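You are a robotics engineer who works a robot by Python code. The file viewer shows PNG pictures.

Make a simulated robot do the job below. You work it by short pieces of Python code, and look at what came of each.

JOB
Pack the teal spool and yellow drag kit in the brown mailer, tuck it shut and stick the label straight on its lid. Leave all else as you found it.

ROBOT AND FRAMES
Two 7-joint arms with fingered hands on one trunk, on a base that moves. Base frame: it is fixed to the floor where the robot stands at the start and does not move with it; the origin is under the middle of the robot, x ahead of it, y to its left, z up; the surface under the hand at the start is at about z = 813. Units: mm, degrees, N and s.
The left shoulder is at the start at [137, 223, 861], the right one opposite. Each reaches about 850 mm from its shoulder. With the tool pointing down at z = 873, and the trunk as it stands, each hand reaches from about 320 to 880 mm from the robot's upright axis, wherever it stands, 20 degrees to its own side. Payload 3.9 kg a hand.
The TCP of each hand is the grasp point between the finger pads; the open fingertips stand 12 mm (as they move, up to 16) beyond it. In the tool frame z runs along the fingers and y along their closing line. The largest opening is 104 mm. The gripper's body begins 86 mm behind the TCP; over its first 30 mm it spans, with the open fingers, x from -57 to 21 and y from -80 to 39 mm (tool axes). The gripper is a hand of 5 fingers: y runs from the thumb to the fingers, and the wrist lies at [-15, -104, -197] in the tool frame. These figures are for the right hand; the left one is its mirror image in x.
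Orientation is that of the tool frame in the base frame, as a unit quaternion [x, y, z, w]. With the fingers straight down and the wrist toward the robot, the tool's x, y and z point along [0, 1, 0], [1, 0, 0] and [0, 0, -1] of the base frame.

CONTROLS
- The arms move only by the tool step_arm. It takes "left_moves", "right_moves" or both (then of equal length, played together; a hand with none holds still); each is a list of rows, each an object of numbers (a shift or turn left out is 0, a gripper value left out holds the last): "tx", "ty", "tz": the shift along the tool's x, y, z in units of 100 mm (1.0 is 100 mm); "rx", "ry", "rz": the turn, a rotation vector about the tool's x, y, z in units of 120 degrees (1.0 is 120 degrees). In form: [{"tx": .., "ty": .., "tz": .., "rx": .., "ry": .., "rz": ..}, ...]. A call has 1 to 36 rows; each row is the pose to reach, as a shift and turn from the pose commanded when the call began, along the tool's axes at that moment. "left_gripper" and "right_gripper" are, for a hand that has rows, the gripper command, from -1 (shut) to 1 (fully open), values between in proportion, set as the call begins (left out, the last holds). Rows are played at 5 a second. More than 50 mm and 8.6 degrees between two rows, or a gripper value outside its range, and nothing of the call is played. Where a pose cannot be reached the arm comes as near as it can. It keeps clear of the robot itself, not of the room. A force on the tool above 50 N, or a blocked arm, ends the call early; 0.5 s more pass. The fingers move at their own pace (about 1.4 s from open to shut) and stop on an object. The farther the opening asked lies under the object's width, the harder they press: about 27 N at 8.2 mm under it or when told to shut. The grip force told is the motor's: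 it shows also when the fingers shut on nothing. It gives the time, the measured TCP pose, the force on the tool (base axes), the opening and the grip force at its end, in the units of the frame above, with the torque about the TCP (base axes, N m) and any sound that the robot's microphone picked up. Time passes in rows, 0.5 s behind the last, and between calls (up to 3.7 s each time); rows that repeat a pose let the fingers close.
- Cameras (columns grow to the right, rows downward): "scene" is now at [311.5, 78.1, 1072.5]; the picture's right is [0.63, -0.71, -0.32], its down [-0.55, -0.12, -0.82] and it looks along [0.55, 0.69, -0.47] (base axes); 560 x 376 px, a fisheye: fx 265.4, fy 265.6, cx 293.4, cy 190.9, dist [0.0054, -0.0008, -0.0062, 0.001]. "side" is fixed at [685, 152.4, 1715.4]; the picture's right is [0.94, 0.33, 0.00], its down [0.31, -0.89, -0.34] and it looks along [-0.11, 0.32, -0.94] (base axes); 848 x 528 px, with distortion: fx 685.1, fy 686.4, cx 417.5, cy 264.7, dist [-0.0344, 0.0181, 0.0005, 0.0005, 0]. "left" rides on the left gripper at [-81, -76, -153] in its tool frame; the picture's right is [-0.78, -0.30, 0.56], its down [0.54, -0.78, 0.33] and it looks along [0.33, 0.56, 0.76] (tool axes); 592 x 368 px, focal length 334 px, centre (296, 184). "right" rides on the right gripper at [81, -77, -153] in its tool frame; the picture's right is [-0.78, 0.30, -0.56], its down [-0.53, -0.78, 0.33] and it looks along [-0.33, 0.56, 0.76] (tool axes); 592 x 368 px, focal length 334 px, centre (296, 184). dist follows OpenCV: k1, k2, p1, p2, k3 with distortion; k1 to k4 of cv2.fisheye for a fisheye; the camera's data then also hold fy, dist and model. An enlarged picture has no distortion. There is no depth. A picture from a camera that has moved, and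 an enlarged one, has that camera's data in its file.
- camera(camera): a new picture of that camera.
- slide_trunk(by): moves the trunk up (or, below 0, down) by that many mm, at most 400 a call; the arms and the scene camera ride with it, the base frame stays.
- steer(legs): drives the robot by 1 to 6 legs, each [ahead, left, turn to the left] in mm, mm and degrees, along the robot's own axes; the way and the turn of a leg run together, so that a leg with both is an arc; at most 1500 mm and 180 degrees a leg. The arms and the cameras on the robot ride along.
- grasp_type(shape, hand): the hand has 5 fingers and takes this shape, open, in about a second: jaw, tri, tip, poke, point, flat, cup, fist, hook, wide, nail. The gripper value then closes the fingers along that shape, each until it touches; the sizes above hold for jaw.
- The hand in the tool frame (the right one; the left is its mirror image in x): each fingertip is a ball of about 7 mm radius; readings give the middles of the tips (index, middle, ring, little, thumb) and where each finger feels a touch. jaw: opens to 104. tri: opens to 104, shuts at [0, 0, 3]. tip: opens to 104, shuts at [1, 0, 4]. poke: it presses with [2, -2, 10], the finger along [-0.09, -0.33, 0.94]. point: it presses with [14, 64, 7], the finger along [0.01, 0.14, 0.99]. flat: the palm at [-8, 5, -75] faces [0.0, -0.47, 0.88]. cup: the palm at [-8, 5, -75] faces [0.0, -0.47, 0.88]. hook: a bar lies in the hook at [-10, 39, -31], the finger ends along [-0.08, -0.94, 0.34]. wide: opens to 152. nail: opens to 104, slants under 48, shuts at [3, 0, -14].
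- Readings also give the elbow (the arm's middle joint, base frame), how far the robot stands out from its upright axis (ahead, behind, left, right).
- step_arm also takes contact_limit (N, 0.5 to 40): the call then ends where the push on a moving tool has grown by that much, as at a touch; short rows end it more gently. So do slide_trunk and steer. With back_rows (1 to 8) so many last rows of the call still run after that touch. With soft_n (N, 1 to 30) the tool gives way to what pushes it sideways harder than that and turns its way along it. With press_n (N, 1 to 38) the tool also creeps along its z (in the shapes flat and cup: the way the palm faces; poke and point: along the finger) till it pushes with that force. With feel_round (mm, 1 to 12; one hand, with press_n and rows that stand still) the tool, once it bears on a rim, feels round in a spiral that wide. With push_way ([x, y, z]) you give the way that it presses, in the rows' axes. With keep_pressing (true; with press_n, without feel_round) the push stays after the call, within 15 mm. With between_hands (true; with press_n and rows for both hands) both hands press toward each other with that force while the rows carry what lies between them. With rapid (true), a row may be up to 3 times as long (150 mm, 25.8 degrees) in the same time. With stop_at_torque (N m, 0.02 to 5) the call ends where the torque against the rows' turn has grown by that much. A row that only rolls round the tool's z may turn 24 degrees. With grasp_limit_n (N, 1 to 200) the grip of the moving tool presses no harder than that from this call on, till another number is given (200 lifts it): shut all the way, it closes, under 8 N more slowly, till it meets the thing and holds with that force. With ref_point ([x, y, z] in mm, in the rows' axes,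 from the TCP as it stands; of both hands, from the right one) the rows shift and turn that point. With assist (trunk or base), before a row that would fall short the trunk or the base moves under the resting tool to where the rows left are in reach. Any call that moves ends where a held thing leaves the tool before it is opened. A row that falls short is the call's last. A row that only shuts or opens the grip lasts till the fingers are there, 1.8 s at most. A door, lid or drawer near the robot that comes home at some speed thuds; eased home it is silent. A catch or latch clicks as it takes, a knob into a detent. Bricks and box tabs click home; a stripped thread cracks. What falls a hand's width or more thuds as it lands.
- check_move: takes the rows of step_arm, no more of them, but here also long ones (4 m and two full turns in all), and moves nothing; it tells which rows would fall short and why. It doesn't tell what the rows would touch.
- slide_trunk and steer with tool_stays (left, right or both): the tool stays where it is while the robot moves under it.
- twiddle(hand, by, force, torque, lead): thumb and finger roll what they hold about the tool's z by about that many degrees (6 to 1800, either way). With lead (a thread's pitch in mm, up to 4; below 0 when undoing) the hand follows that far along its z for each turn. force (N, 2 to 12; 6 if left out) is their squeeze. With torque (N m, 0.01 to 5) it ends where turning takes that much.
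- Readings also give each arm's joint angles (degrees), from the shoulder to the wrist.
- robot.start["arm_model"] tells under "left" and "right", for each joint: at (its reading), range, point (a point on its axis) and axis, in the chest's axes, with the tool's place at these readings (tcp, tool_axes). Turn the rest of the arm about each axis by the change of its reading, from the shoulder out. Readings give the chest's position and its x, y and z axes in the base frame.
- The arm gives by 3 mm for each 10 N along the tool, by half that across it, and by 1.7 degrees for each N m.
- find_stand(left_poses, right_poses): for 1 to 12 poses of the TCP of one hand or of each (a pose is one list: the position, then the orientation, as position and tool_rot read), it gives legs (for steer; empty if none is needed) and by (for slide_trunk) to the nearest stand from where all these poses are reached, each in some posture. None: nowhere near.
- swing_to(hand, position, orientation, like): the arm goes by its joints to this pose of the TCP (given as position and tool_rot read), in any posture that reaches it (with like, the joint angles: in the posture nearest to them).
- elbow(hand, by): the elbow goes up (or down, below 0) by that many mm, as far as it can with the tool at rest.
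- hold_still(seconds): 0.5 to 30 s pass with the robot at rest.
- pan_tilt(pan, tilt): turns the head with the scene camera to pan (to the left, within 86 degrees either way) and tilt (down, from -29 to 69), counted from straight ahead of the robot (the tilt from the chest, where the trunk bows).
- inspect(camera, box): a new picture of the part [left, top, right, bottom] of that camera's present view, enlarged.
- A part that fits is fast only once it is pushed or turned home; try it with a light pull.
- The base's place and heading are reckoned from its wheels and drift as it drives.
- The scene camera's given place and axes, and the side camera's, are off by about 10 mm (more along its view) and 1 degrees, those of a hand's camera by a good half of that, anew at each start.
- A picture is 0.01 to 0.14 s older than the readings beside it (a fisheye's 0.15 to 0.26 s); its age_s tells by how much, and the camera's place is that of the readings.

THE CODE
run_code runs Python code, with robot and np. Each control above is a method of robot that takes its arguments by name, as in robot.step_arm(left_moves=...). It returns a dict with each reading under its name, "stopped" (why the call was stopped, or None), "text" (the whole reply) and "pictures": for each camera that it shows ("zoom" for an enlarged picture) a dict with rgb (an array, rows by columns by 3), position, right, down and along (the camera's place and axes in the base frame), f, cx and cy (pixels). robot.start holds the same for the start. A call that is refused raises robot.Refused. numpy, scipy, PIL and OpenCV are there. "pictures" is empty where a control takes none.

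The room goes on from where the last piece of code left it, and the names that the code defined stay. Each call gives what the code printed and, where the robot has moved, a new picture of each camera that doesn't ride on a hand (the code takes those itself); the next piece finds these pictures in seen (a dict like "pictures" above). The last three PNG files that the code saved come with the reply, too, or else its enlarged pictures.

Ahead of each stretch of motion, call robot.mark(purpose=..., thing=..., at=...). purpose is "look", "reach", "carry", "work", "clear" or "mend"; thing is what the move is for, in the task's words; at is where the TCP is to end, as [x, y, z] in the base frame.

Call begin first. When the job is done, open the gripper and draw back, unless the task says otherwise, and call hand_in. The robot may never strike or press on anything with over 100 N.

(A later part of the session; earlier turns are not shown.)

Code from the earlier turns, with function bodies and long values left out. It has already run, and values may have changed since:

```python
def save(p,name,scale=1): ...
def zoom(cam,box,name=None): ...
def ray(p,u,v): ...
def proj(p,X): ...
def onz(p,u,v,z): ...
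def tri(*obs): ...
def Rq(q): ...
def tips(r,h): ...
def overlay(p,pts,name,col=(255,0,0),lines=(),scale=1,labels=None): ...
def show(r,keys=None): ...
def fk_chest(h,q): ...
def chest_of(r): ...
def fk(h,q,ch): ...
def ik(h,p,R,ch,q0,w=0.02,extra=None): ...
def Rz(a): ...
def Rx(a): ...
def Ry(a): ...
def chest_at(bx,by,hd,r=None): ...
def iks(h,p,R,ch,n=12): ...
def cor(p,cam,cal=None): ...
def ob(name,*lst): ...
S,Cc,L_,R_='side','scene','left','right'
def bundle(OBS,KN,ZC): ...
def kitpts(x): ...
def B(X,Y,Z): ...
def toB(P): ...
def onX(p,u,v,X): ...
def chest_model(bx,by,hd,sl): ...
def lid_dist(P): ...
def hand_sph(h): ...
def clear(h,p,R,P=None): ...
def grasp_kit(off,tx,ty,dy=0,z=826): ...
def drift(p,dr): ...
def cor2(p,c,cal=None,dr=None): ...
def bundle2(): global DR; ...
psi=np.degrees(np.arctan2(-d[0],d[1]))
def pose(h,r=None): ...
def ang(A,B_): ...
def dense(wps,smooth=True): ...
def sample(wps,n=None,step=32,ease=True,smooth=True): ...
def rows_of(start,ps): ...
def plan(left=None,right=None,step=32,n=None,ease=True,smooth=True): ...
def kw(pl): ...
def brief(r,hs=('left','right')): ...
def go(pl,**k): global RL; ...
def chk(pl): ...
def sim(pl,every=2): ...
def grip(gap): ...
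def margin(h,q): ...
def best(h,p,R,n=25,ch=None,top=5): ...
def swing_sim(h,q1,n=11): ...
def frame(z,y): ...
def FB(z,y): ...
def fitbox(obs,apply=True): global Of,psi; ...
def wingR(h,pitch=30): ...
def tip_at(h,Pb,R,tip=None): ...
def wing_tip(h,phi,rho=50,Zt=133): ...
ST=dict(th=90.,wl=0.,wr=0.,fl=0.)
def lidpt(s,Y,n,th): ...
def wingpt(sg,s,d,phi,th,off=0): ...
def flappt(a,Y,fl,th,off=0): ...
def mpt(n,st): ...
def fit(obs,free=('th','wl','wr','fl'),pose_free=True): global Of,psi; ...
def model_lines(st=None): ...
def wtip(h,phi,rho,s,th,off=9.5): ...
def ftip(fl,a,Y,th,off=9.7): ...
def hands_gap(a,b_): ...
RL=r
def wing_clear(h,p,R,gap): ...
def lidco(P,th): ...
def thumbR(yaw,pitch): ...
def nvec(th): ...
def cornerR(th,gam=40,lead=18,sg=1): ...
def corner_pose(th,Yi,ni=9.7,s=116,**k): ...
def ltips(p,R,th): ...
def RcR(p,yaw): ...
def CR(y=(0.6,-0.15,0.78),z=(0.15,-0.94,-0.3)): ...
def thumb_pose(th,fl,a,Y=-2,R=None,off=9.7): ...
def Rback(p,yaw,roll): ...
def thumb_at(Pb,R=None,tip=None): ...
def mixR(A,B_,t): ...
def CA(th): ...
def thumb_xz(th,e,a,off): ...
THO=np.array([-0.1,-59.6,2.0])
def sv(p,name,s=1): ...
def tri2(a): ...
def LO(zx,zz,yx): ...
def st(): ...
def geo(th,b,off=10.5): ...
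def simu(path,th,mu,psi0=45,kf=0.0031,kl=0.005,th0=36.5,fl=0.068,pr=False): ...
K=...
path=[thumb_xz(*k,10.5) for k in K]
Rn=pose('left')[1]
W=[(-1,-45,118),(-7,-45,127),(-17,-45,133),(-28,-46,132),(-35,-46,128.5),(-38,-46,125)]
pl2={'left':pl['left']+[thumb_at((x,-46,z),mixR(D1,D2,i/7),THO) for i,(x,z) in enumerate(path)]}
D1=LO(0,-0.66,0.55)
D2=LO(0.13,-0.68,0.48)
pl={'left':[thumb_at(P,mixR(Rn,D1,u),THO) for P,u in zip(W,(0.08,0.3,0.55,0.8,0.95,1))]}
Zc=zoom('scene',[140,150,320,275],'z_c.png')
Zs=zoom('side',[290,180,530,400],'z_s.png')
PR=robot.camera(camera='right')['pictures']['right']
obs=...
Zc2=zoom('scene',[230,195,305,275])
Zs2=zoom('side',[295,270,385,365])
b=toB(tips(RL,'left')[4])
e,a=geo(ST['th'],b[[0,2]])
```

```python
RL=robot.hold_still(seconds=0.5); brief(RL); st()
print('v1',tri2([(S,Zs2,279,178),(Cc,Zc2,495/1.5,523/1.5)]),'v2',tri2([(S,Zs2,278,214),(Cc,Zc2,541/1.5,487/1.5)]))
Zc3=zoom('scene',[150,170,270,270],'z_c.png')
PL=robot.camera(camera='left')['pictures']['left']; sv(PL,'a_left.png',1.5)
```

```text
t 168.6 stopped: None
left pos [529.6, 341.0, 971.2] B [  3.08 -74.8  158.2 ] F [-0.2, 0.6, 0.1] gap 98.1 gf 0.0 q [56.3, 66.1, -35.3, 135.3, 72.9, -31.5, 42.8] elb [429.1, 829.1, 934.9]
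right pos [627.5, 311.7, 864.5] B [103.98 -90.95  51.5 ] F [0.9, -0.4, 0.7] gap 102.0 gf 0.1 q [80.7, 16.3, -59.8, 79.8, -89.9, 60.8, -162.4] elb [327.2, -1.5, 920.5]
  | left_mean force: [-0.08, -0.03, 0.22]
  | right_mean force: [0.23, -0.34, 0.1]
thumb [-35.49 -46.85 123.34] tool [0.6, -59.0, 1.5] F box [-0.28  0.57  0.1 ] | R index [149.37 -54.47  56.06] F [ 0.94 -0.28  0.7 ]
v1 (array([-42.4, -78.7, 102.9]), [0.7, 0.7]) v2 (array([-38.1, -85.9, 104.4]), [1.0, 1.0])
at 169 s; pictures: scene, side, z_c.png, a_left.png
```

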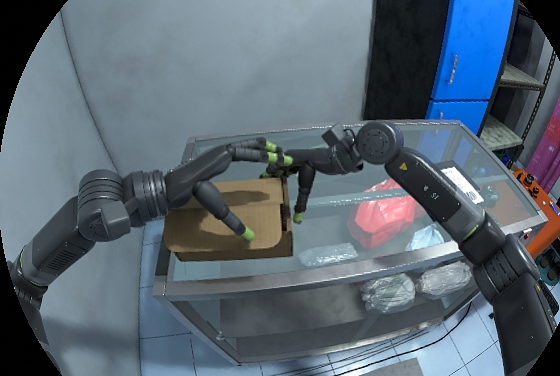

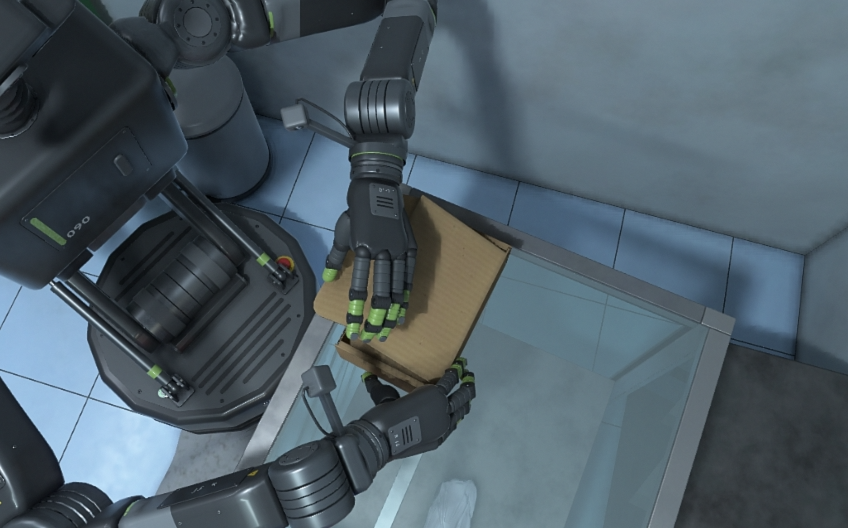

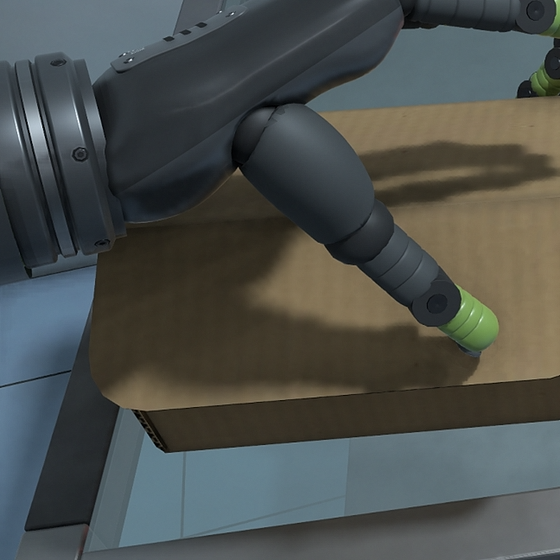

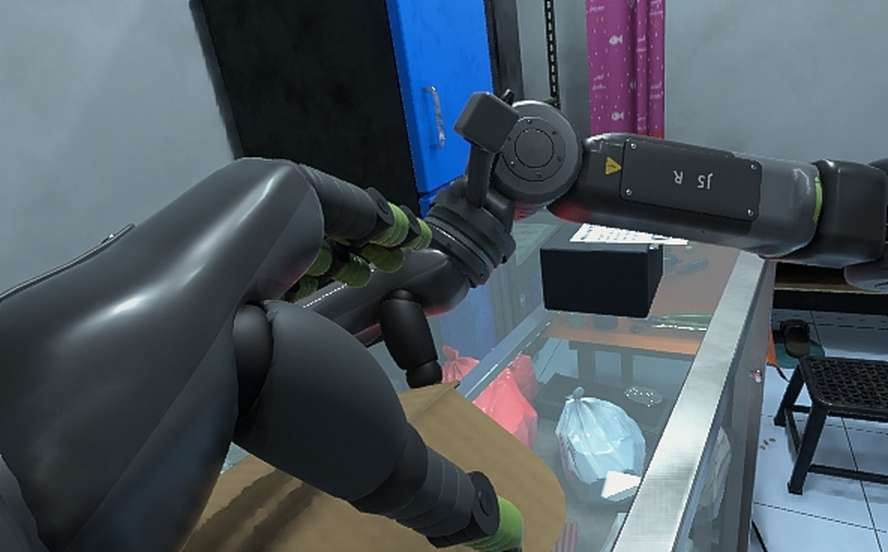

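```python
K=np.array([(23,-24,53),(22.7,-38,52.7),(22.4,-50,51.5),(22.5,-62,50.3)])
Yt=-48; pl={'left':[]}
for u in [0,0.4,0.85,1.35,1.85,2.3,2.7,3]:
    th,e,a=[np.interp(u,range(4),K[:,i]) for i in range(3)]
    x,z=thumb_xz(th,e,a,11.5-u/3); x+=1.5*u/3
    pl['left'].append(thumb_at((x,Yt,z),mixR(D1,D2,0.6*u/3),THO))
for p,R in pl['left']: print(toB(p+R@THO).round(1))
pl['left'].append(pl['left'][-1]); pl['left'].append(pl['left'][-1])
robot.mark(purpose='work',thing='tuck flap of the brown mailer',at=[float(v) for v in pl['left'][-1][0]])
pl['left']=pl['left'][:-2]
r=go(pl); st()
Zc=zoom('scene',[140,150,320,275],'z_c.png'); Zs=zoom('side',[290,180,530,400],'z_s.png')
PR=robot.camera(camera='right')['pictures']['right']; sv(PR,'a_right.png',1.5)
```

```text
[-37.1 -48.  116.7]
[-35.5 -48.  111.3]
[-33.1 -48.  105.4]
[-29.8 -48.  100. ]
[-26.1 -48.   95.3]
[-22.3 -48.   91.8]
[-18.7 -48.   89. ]
[-15.8 -48.   87.2]
t 171.4 stopped: None
left pos [549.8, 336.7, 935.9] B [ 23.67 -76.4  122.9 ] F [-1.7, 0.4, -0.2] gap 95.6 gf 0.1 q [50.5, 64.1, -36.1, 134.4, 60.2, -30.3, 45.3] elb [421.1, 825.0, 917.8]
  | left_touch: [-, -, -, -, [4.8, -58.9, 4.3]]
  | right_touch: [[10.1, 47.6, -15.8], -, -, -, -]
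  | left joints allow a turn about the tool's z of: [0.0, -120.0]
thumb [-16.87 -50.06  88.17] tool [-1.4, -59.5, 0.8] F box [-1.74  0.17 -0.2 ] | R index [151.85 -53.97  56.89] F [1.81 0.04 0.3 ]
at 172 s; pictures: scene, side, z_c.png, z_s.png, a_right.png
```

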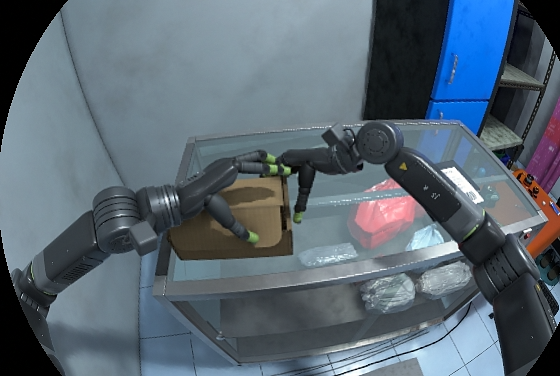

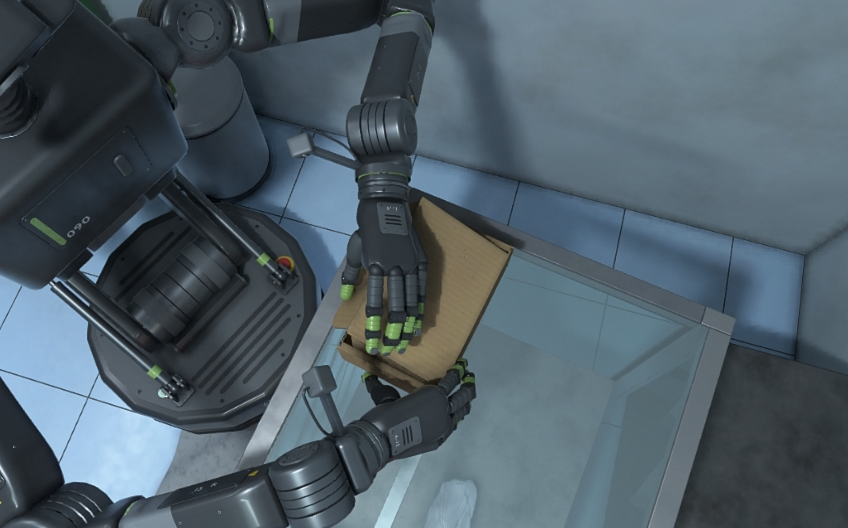

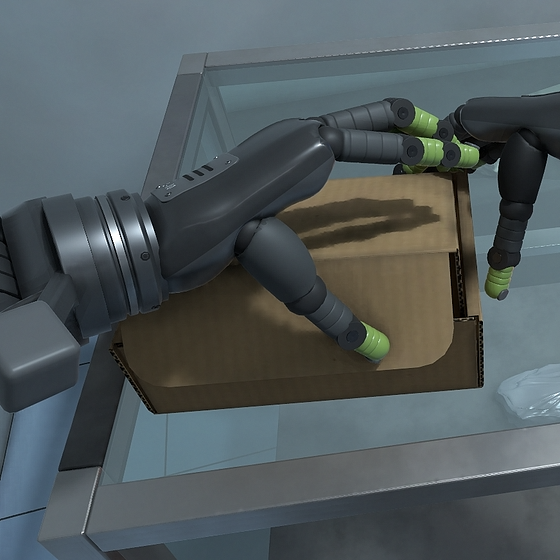

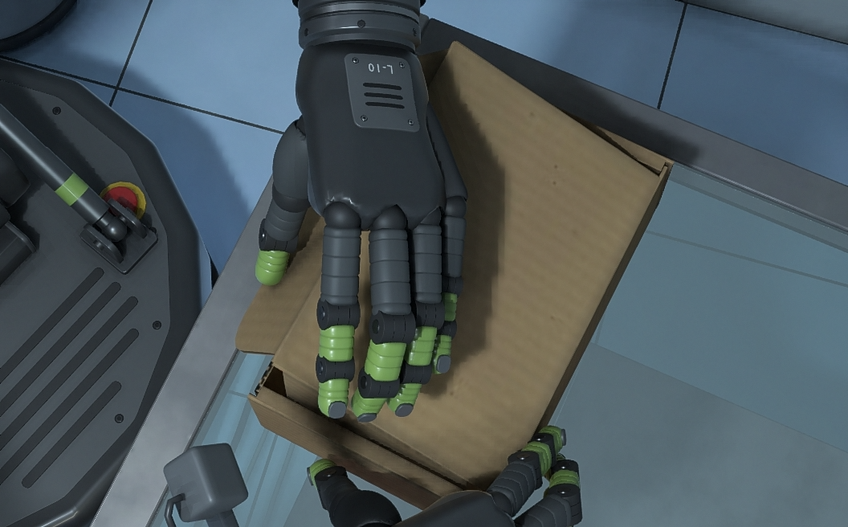

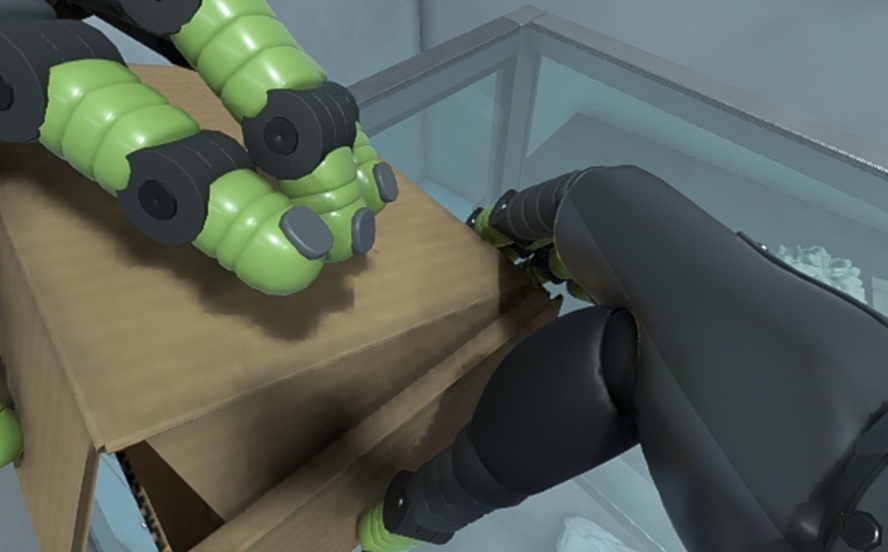

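```python
obs=[('FRT',Cc,Zc,481,319),('FRB',Cc,Zc,483,386),('FLB',Cc,Zc,156,413),('FLT',Cc,Zc,110,348),('LRT',Cc,Zc,459,249),('BRT',Cc,Zc,467,171),
('BLT',S,Zs,673,163),('FRT',S,Zs,249,398),('LRT',S,Zs,274,368),('LLT',S,Zs,454,41),('LRT',R_,PR,102/1.5,450/1.5),('BRT',R_,PR,561/1.5,297/1.5)]
fit(obs,free=('th',)); st()
b=toB(tips(RL,'left')[4]); e,a=geo(ST['th'],b[[0,2]],10.1); print(e,a,CA(ST['th'])); ST['fl']=ST['th']-e
Zc2=zoom('scene',[230,195,305,275]); Zs2=zoom('side',[295,270,385,365])
overlay(cor(Zs2,S),[tips(RL,'left')[4]],'o_s.png',lines=model_lines())
overlay(cor(Zc2,Cc),[tips(RL,'left')[4]],'o_c.png',lines=model_lines(),scale=1.5)
Zc3=zoom('scene',[150,170,270,270],'z_c.png')
print('LRT',tri2([(S,Zs,274,368),(Cc,Zc,459,249),(R_,PR,102/1.5,450/1.5)]))
```

```text
box [539.83 415.44  -7.73] moved [ 3.43 -0.12 -0.16] {'th': 20.7, 'wl': 87.6, 'wr': 88.1, 'fl': np.float64(39.9)} res [1.11 1.07 1.25 1.06 0.28 1.13 1.   2.08 2.64 3.87 1.31 1.34]
thumb [-20.15 -50.45  88.17] tool [-1.4, -59.5, 0.8] F box [-1.74  0.17 -0.2 ] | R index [148.58 -53.89  56.89] F [1.81 0.04 0.3 ]
-57.355457052703706 47.6314239685019 [ 14.05 122.83]
LRT (array([ 14.9, -97.8, 124.4]), [1.8, 0.8, 1.4])
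at 176 s; pictures: o_s.png, o_c.png, z_c.png
```

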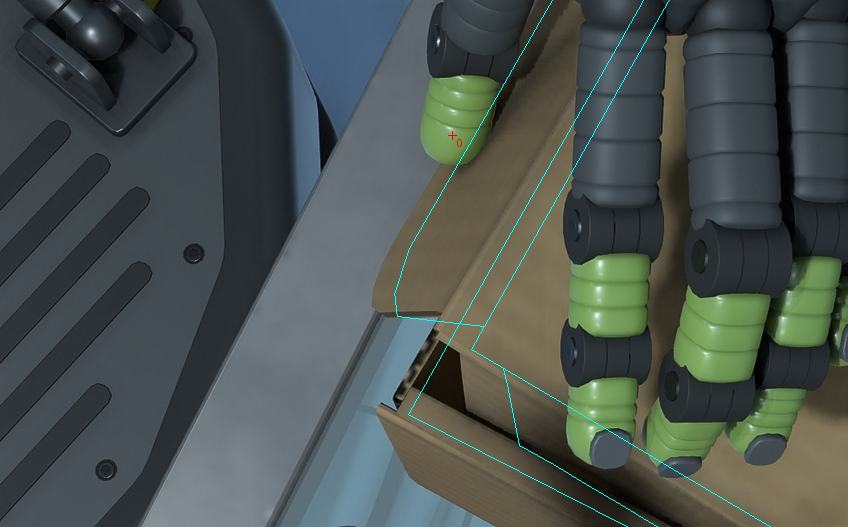

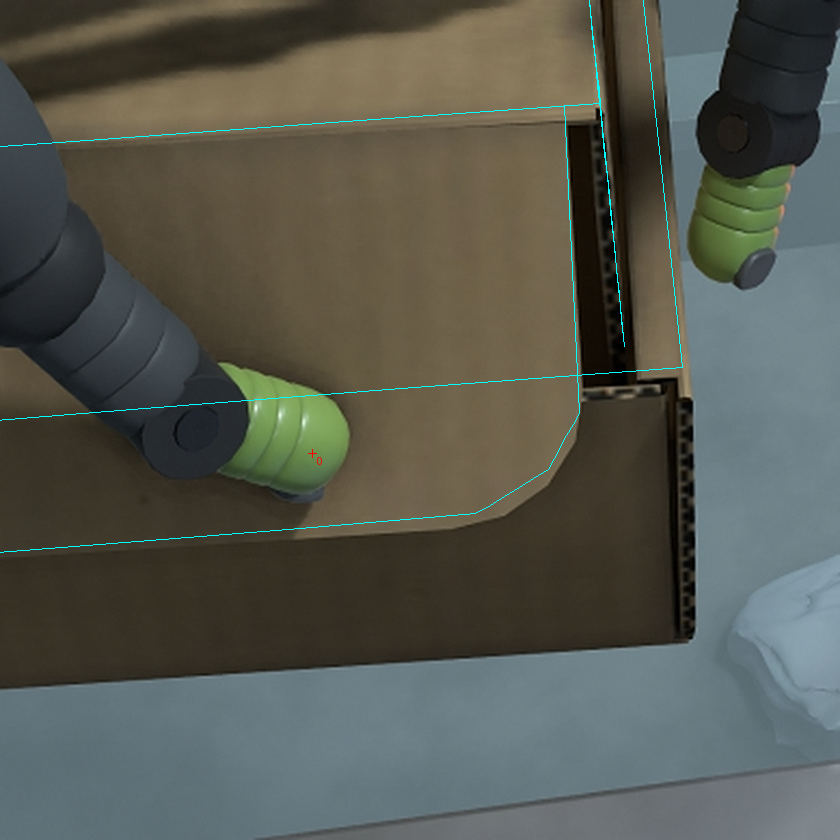

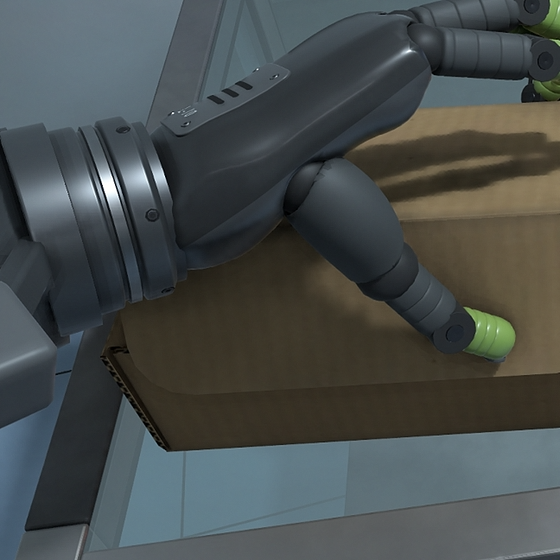

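```python
RL=robot.hold_still(seconds=0.5); brief(RL); st(); print(RL['right_fingertips'][0])
Zc=zoom('scene',[140,150,320,275],'z_c.png'); Zs=zoom('side',[290,180,530,400],'z_s.png')
PR=robot.camera(camera='right')['pictures']['right']; sv(PR,'a_right.png',1.5)
```

```text
t 178.3 stopped: None
left pos [549.5, 336.7, 936.0] B [ 20.16 -76.72 123.  ] F [-3.3, 0.3, 0.4] gap 93.6 gf 0.1 q [50.5, 64.1, -36.0, 134.5, 60.1, -30.4, 45.5] elb [421.1, 825.0, 917.8]
right pos [629.0, 310.7, 865.9] B [102.44 -91.79  52.9 ] F [3.4, -0.5, 1.0] gap 100.2 gf 0.0 q [80.7, 16.3, -59.8, 79.8, -90.1, 60.6, -162.2] elb [327.2, -1.5, 920.5]
  | left_mean force: [-3.0, 0.52, 0.11]
  | left_touch: [-, -, -, -, [4.8, -55.0, 2.8]]
  | right_mean force: [3.5, 0.05, 0.18]
  | right_touch: [[7.2, 45.5, 6.2], -, -, -, -]
thumb [-17.84 -52.13  88.8 ] tool [-0.5, -56.7, 1.8] F box [-3.31 -0.15  0.4 ] | R index [140.43 -58.3   56.48] F [ 3.44 -0.04  1.  ]
[6.1, 50.2, 4.6]
at 180 s; pictures: scene, side, z_c.png, z_s.png, a_right.png
```

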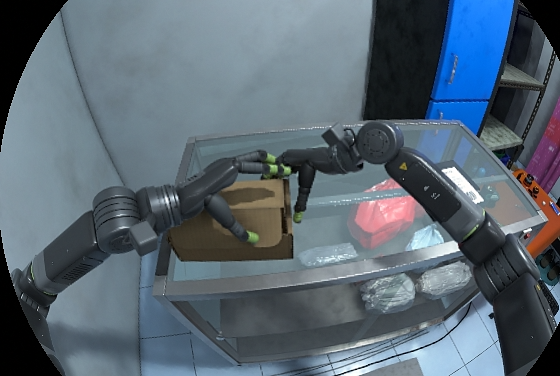

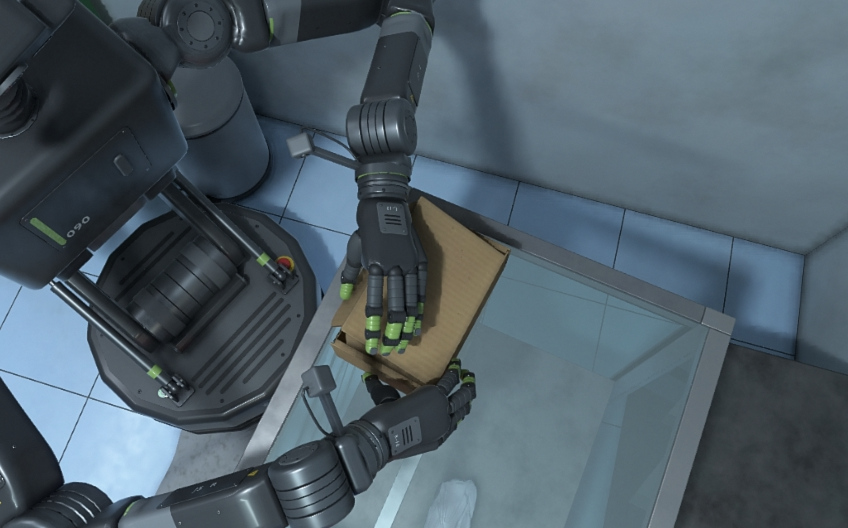

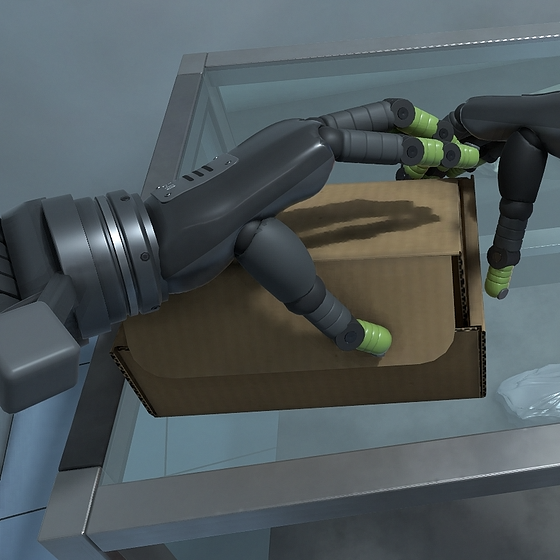

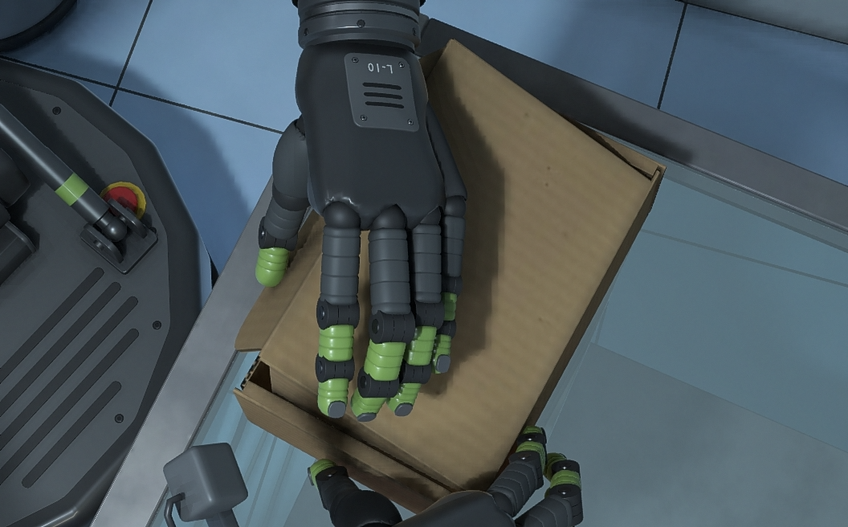

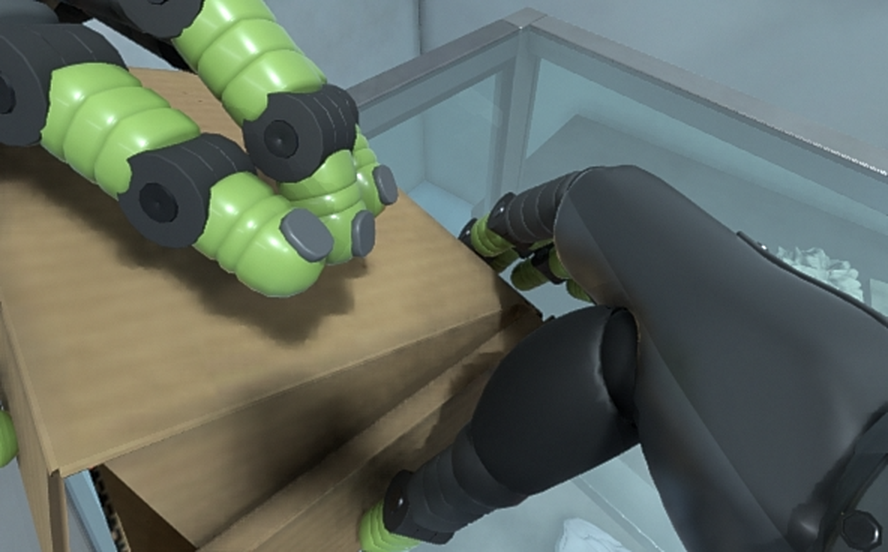

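```python
obs=[('FRT',Cc,Zc,484,329),('FRB',Cc,Zc,486,396),('FLB',Cc,Zc,156,417),('FLT',Cc,Zc,110,350),('LRT',Cc,Zc,463,252),('BRT',Cc,Zc,471,177),
('BLT',S,Zs,666,168),('FRT',S,Zs,234,392),('LRT',S,Zs,260,361),('LLT',S,Zs,450,39),('LRT',R_,PR,60/1.5,473/1.5)]
fit(obs,free=('th',)); st()
b=toB(tips(RL,'left')[4]); e,a=geo(ST['th'],b[[0,2]],10.1); print(e,a,CA(ST['th'])); ST['fl']=ST['th']-e
Zc2=zoom('scene',[230,195,305,275]); Zs2=zoom('side',[295,270,385,365])
overlay(cor(Zs2,S),[tips(RL,'left')[4]],'o_s.png',lines=model_lines())
overlay(cor(Zc2,Cc),[tips(RL,'left')[4]],'o_c.png',lines=model_lines(),scale=1.5)
print('LRT',tri2([(S,Zs,260,361),(Cc,Zc,463,252),(R_,PR,60/1.5,473/1.5)]))
p,R=pose('right'); print('touch R',toB(p+R@np.array([7.2,45.5,6.2])),'thumb R',toB(tips(RL,'right')[4]))
```

```text
box [534.37 415.22  -9.13] moved [-5.47 -0.22 -1.41] {'th': 22.5, 'wl': 87.6, 'wr': 88.1, 'fl': np.float64(78.1)} res [1.06 0.99 0.94 1.95 0.61 2.16 0.77 1.87 2.81 3.95 1.69]
thumb [-11.19 -51.47  88.8 ] tool [-0.5, -56.7, 1.8] F box [-3.31 -0.23  0.4 ] | R index [147.18 -53.75  56.48] F [3.44 0.05 1.  ]
-67.33145780907266 45.29676268956728 [ 15.59 126.71]
LRT (array([ 16.1, -98. , 128.9]), [1.3, 0.4, 1.5])
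touch R [142.31 -54.83  55.52] thumb R [  59.82 -121.84   48.62]
at 182 s; pictures: o_s.png, o_c.png
```

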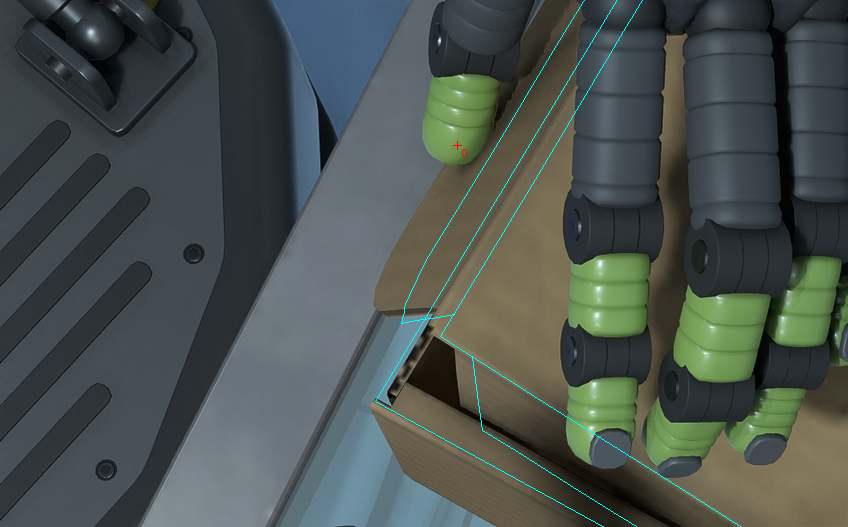

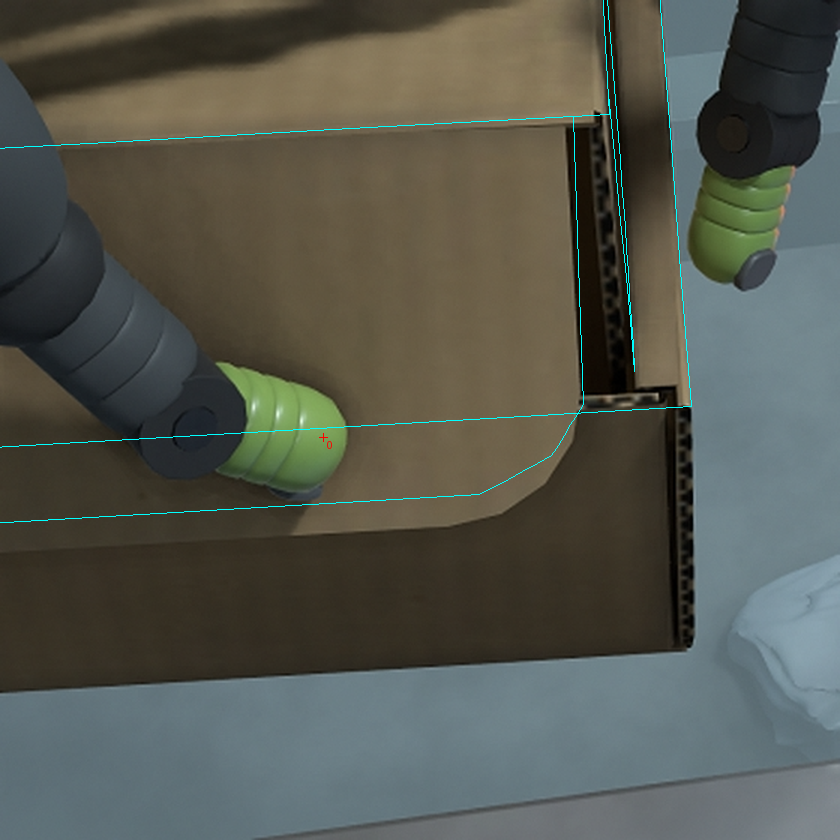

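```python
def line_xz(a):
    # intersect rays in the box X-Z plane (edges run along Y)
    A=[];b=[]
    for c,p,u,v in a:
        o,d=ray(cor(p,c),u,v); o=toB(o); d=Rz(-psi)@d; n=np.array([-d[2],d[0]]); n/=np.linalg.norm(n); A.append(n); b.append(n@o[[0,2]])
    return np.linalg.lstsq(np.array(A),np.array(b),rcond=None)[0]
T=line_xz([(Cc,Zc2,400/1.5,529/1.5),(S,Zs2,425,192)]); print('tip outer',T)
Cr=line_xz([(Cc,Zc2,500/1.5,129/1.5),(S,Zs2,470,268)]); print('crease outer',Cr,'e',np.degrees(np.arctan2(*(T-Cr)[::-1]))+180,np.linalg.norm(T-Cr))
Wl=line_xz([(Cc,Zc2,620/1.5,408/1.5),(S,Zs2,402,368)]); print('wall outer top',Wl)
Wl=line_xz([(Cc,Zc2,620/1.5,394/1.5),(S,Zs2,414,372)]); print('wall inner top',Wl)
print('thumb',tri2([(S,Zs2,455,131),(Cc,Zc2,300/1.5,443/1.5)]))
p,R=pose('left'); print('touch L',toB(p+R@np.array([4.8,-55.0,2.8])))
```

```text
tip outer [-16.47  70.78]
crease outer [ 14.45 128.41] e 61.779430457736325 65.40139170653711
wall outer top [ 1.1  75.16]
wall inner top [ 3.91 75.12]
thumb (array([-13.2, -48.7,  90.1]), [0.5, 0.5])
touch L [ -6.07 -50.19  86.76]
at 182 s; pictures: none, as the robot has not moved
```

```python
tp=np.array(RL['left_fingertips'][4]); Rn=pose('left')[1]; D3=LO(0.15,-0.70,0.42)
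b0=toB(tips(RL,'left')[4])
K=np.array([(22.7,-62,46.7),(23.5,-67,46.1),(26,-70,45.7),(29,-71.5,45.5),(31.5,-74,45.2),(32,-78,44.7)])
base=thumb_xz(*K[0],8.5)
pl={'left':[]}
for u in [0.4,1,1.6,2.2,2.8,3.4,4,4.6,5]:
    th,e,a=[np.interp(u,range(6),K[:,i]) for i in range(3)]
    x,z=thumb_xz(th,e,a,8.5)-base+b0[[0,2]]; x+=1.0*u/5
    pl['left'].append(thumb_at((x,b0[1]-1.5*u/5,z),mixR(Rn,D3,min(1,u/4)),tp))
for p,R in pl['left']: print(toB(p+R@tp).round(1))
p,R=pl['left'][-1]; print([toB(p+R@np.array(t)).round() for t in RL['left_fingertips']])
pl2={'left':pl['left']+[(p+Rz(psi)@np.array([-2,0,-10]),R),(p+Rz(psi)@np.array([-4,0,-20]),R)]}
sim(pl2,3); chk(pl2)
```

```text
[ -9.4 -51.6  88.7]
[ -6.7 -51.8  88.6]
[ -3.8 -51.9  91.2]
[ -1.  -52.1  94.1]
[  1.8 -52.3  97.6]
[  4.7 -52.5 100.4]
[  7.7 -52.7 103. ]
[ 10.  -52.8 103.1]
[ 11.5 -53.  103.2]
[array([  79., -114.,  176.]), array([  92., -105.,  168.]), array([106., -95., 165.]), array([111., -70., 172.]), array([ 12., -53., 103.])]
left 0 [550.87 336.11 936.11] q [ 51.  64. -37. 134.  61. -30.  44.] e 0.0 elb [424. 823. 914.] (44, 8, 148)
left 3 [557.41 333.4  942.43] q [ 54.  63. -38. 132.  62. -31.  41.] e 0.0 elb [430. 819. 916.] (38, 8, 142)
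left 6 [564.08 330.66 952.17] q [ 57.  62. -38. 131.  64. -32.  38.] e 0.0 elb [438. 813. 919.] (32, 8, 136)
left 9 [565.84 330.07 942.31] q [ 55.  62. -39. 131.  63. -31.  37.] e 0.0 elb [435. 814. 916.] (30, 8, 133)
left 10 [563.87 330.39 932.31] q [ 53.  62. -39. 131.  62. -30.  37.] e 0.0 elb [431. 816. 912.] (32, 8, 135)
every row is in reach
left fingertips at the last pose, as now bent (base frame): [[590.0, 294.0, 970.0], [605.0, 300.0, 964.0], [620.0, 308.0, 960.0], [630.0, 330.0, 966.0], [533.0, 364.0, 898.0]]
at 184 s; pictures: scene, side
```

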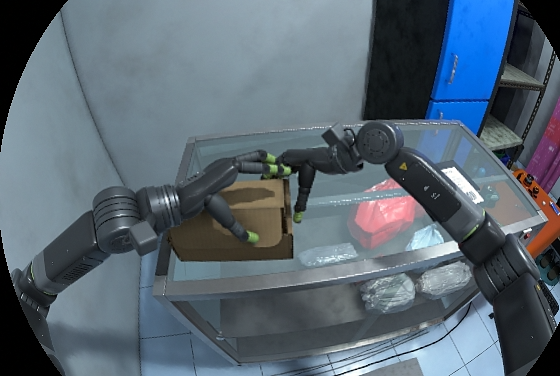

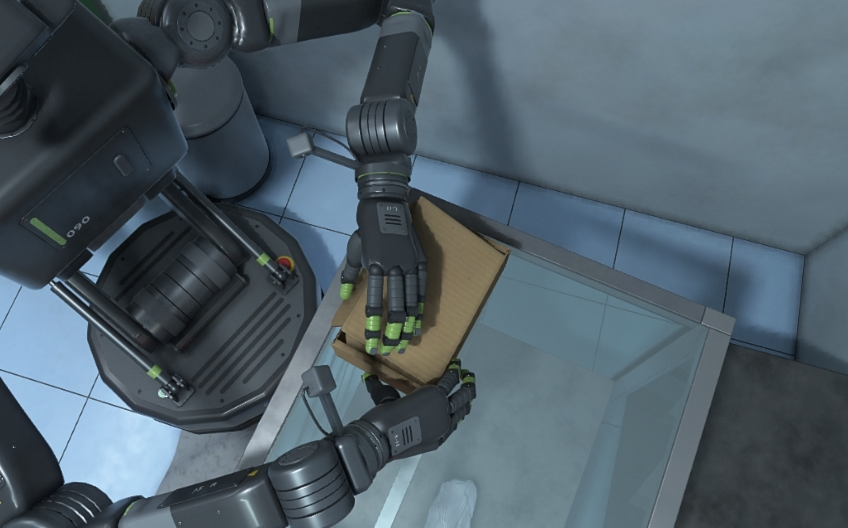

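```python
robot.mark(purpose='work',thing='tuck flap of the brown mailer',at=[float(v) for v in pl['left'][-1][0]])
r=go(pl); st()
Zc2=zoom('scene',[215,175,305,275],'z_c.png'); Zs2=zoom('side',[295,270,385,365],'z_s.png')
PR=robot.camera(camera='right')['pictures']['right']; sv(PR,'a_right.png',1.5)
```

```text
t 186.0 stopped: None
left pos [568.4, 331.6, 952.2] B [ 46.88 -77.16 139.2 ] F [-4.7, 0.2, 0.0] gap 93.2 gf 0.1 q [57.0, 62.1, -38.4, 131.0, 64.7, -32.3, 37.6] elb [439.1, 811.3, 921.2]
  | left_touch: [-, -, -, -, [3.8, -54.6, 3.2]]
  | right_touch: [[7.6, 45.9, 5.5], -, -, -, -]
  | left joints allow a turn about the tool's z of: [0.0, -130.0]
thumb [ 11.39 -51.04 103.63] tool [-0.9, -56.6, 1.4] F box [-4.67 -0.55  0.  ] | R index [147.31 -53.93  56.48] F [4.26 0.58 0.4 ]
at 187 s; pictures: scene, side, z_c.png, z_s.png, a_right.png
```

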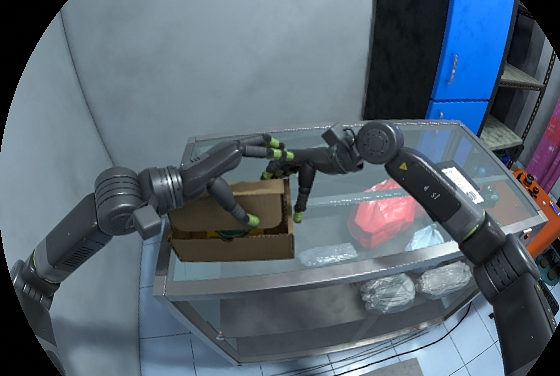

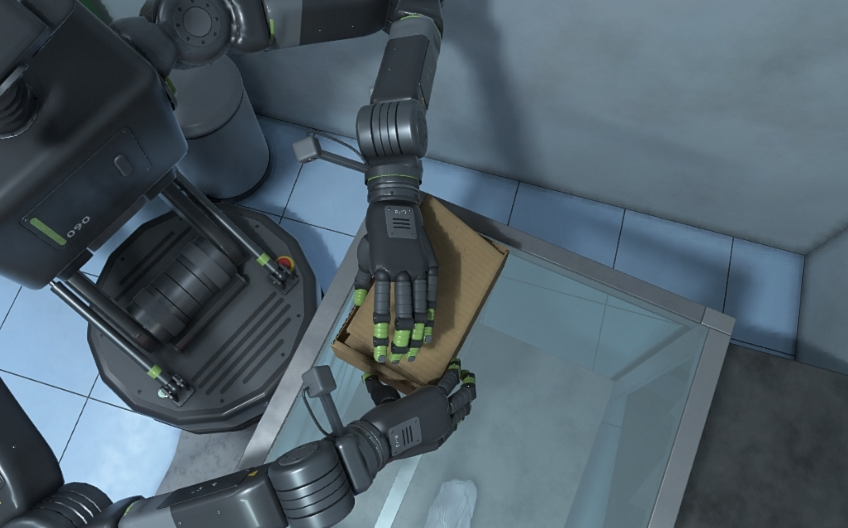

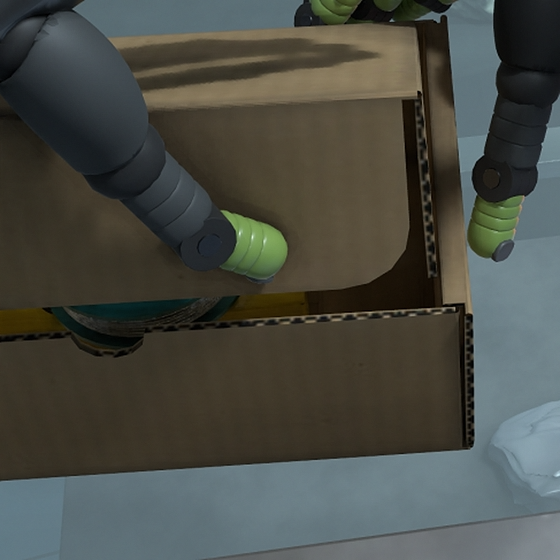

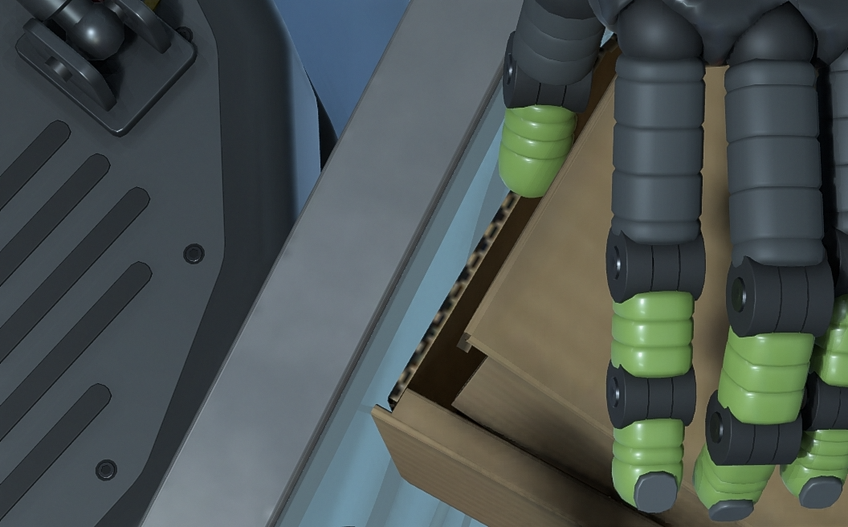

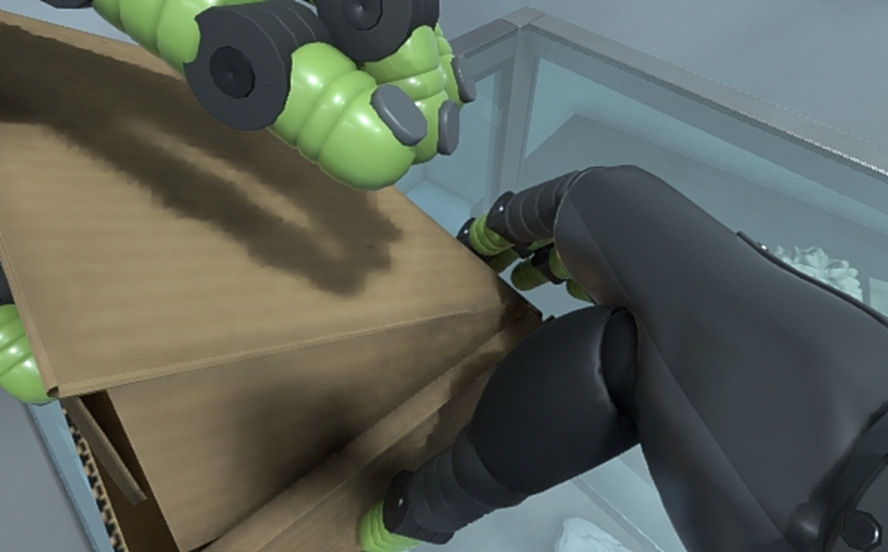

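```python
Zc2=zoom('scene',[215,175,305,275],'z_c.png'); Zs2=zoom('side',[295,270,385,365],'z_s.png')
PR=robot.camera(camera='right')['pictures']['right']; sv(PR,'a_right.png',1.5)
Zc=zoom('scene',[140,150,320,275],'z_c1.png')
print('crease',line_xz([(Cc,Zc2,380,99),(S,Zs2,490,295)]))
print('wall outer',line_xz([(Cc,Zc2,400,321),(S,Zs2,402,368)]),'inner',line_xz([(Cc,Zc2,400,313),(S,Zs2,414,372)]))
print('LRT',tri2([(S,Zs2,468,345),(Cc,Zc2,420,97),(R_,PR,55/1.5,392/1.5)]))
print('v2/3',tri2([(Cc,Zc2,407,247),(R_,PR,132/1.5,500/1.5)]))
o,d=ray(cor(Zc2,Cc),330,290); o=toB(o); d=Rz(-psi)@d
for Z in(78,81,84,87): print(o+d*(Z-o[2])/d[2])
```

```text
crease [ 25.33 148.07]
wall outer [ 1.57 77.29] inner [ 4.42 77.46]
LRT (array([ 26.5, -98.4, 147.6]), [1.8, 1.0, 1.2])
v2/3 (array([ 15.6, -90.7,  95.7]), [0.8, 0.8])
[ 14.29 -66.95  78.  ]
[ 11.94 -67.22  81.  ]
[  9.59 -67.48  84.  ]
[  7.23 -67.74  87.  ]
at 191 s; pictures: z_s.png, a_right.png, z_c1.png
```

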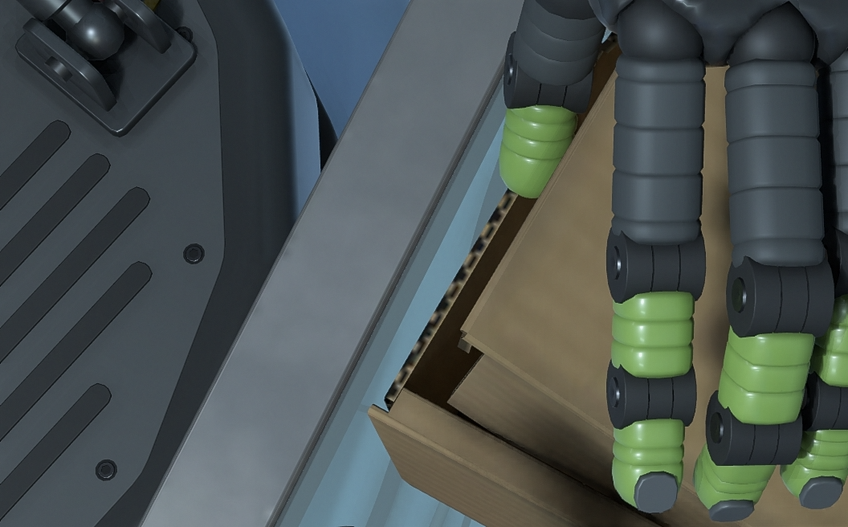

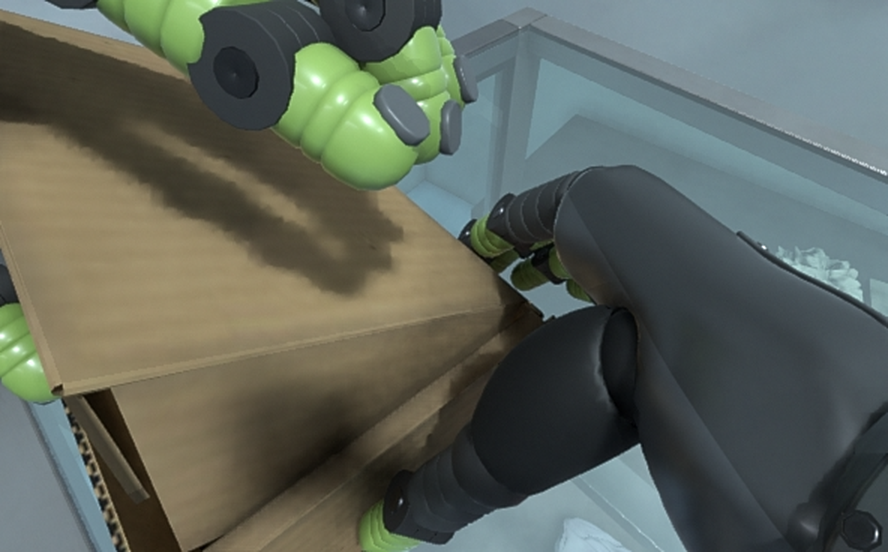

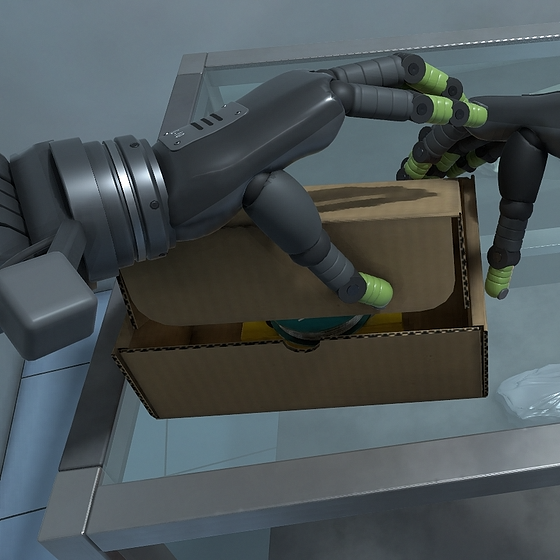

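```python
tp=np.array(RL['left_fingertips'][4]); Rn=pose('left')[1]; b0=toB(tips(RL,'left')[4])
pl={'left':[thumb_at(b0+np.array(d),Rn,tp) for d in[(-1,0,-2.5),(-2.3,0,-6.5),(-3.6,0,-10.5),(-4.7,0,-14),(-5.2,0,-16)]]}
robot.mark(purpose='work',thing='tuck flap of the brown mailer',at=[float(v) for v in pl['left'][-1][0]])
r=go(pl); st()
Zc2=zoom('scene',[215,175,305,275],'z_c.png'); Zs2=zoom('side',[295,270,385,365],'z_s.png')
Zc=zoom('scene',[140,150,320,275],'z_c1.png')
```

```text
t 192.4 stopped: None
left pos [563.3, 331.5, 936.7] B [ 41.86 -78.06 123.7 ] F [-3.0, 0.9, 1.4] gap 91.9 gf 0.2 q [53.8, 62.5, -38.5, 131.8, 61.8, -30.4, 38.0] elb [435.4, 819.3, 913.5]
  | left_touch: [-, -, -, -, [3.2, -51.5, 2.1]]
  | right_touch: [[8.0, 44.2, 5.3], -, -, -, -]
  | left joints allow a turn about the tool's z of: [0.0, -130.0]
thumb [  6.94 -51.41  88.47] tool [-0.5, -56.3, 0.8] F box [-3.1   0.41  1.4 ] | R index [146.37 -53.89  56.23] F [3.04 0.59 0.7 ]
at 194 s; pictures: scene, side, z_c.png, z_s.png, z_c1.png
```

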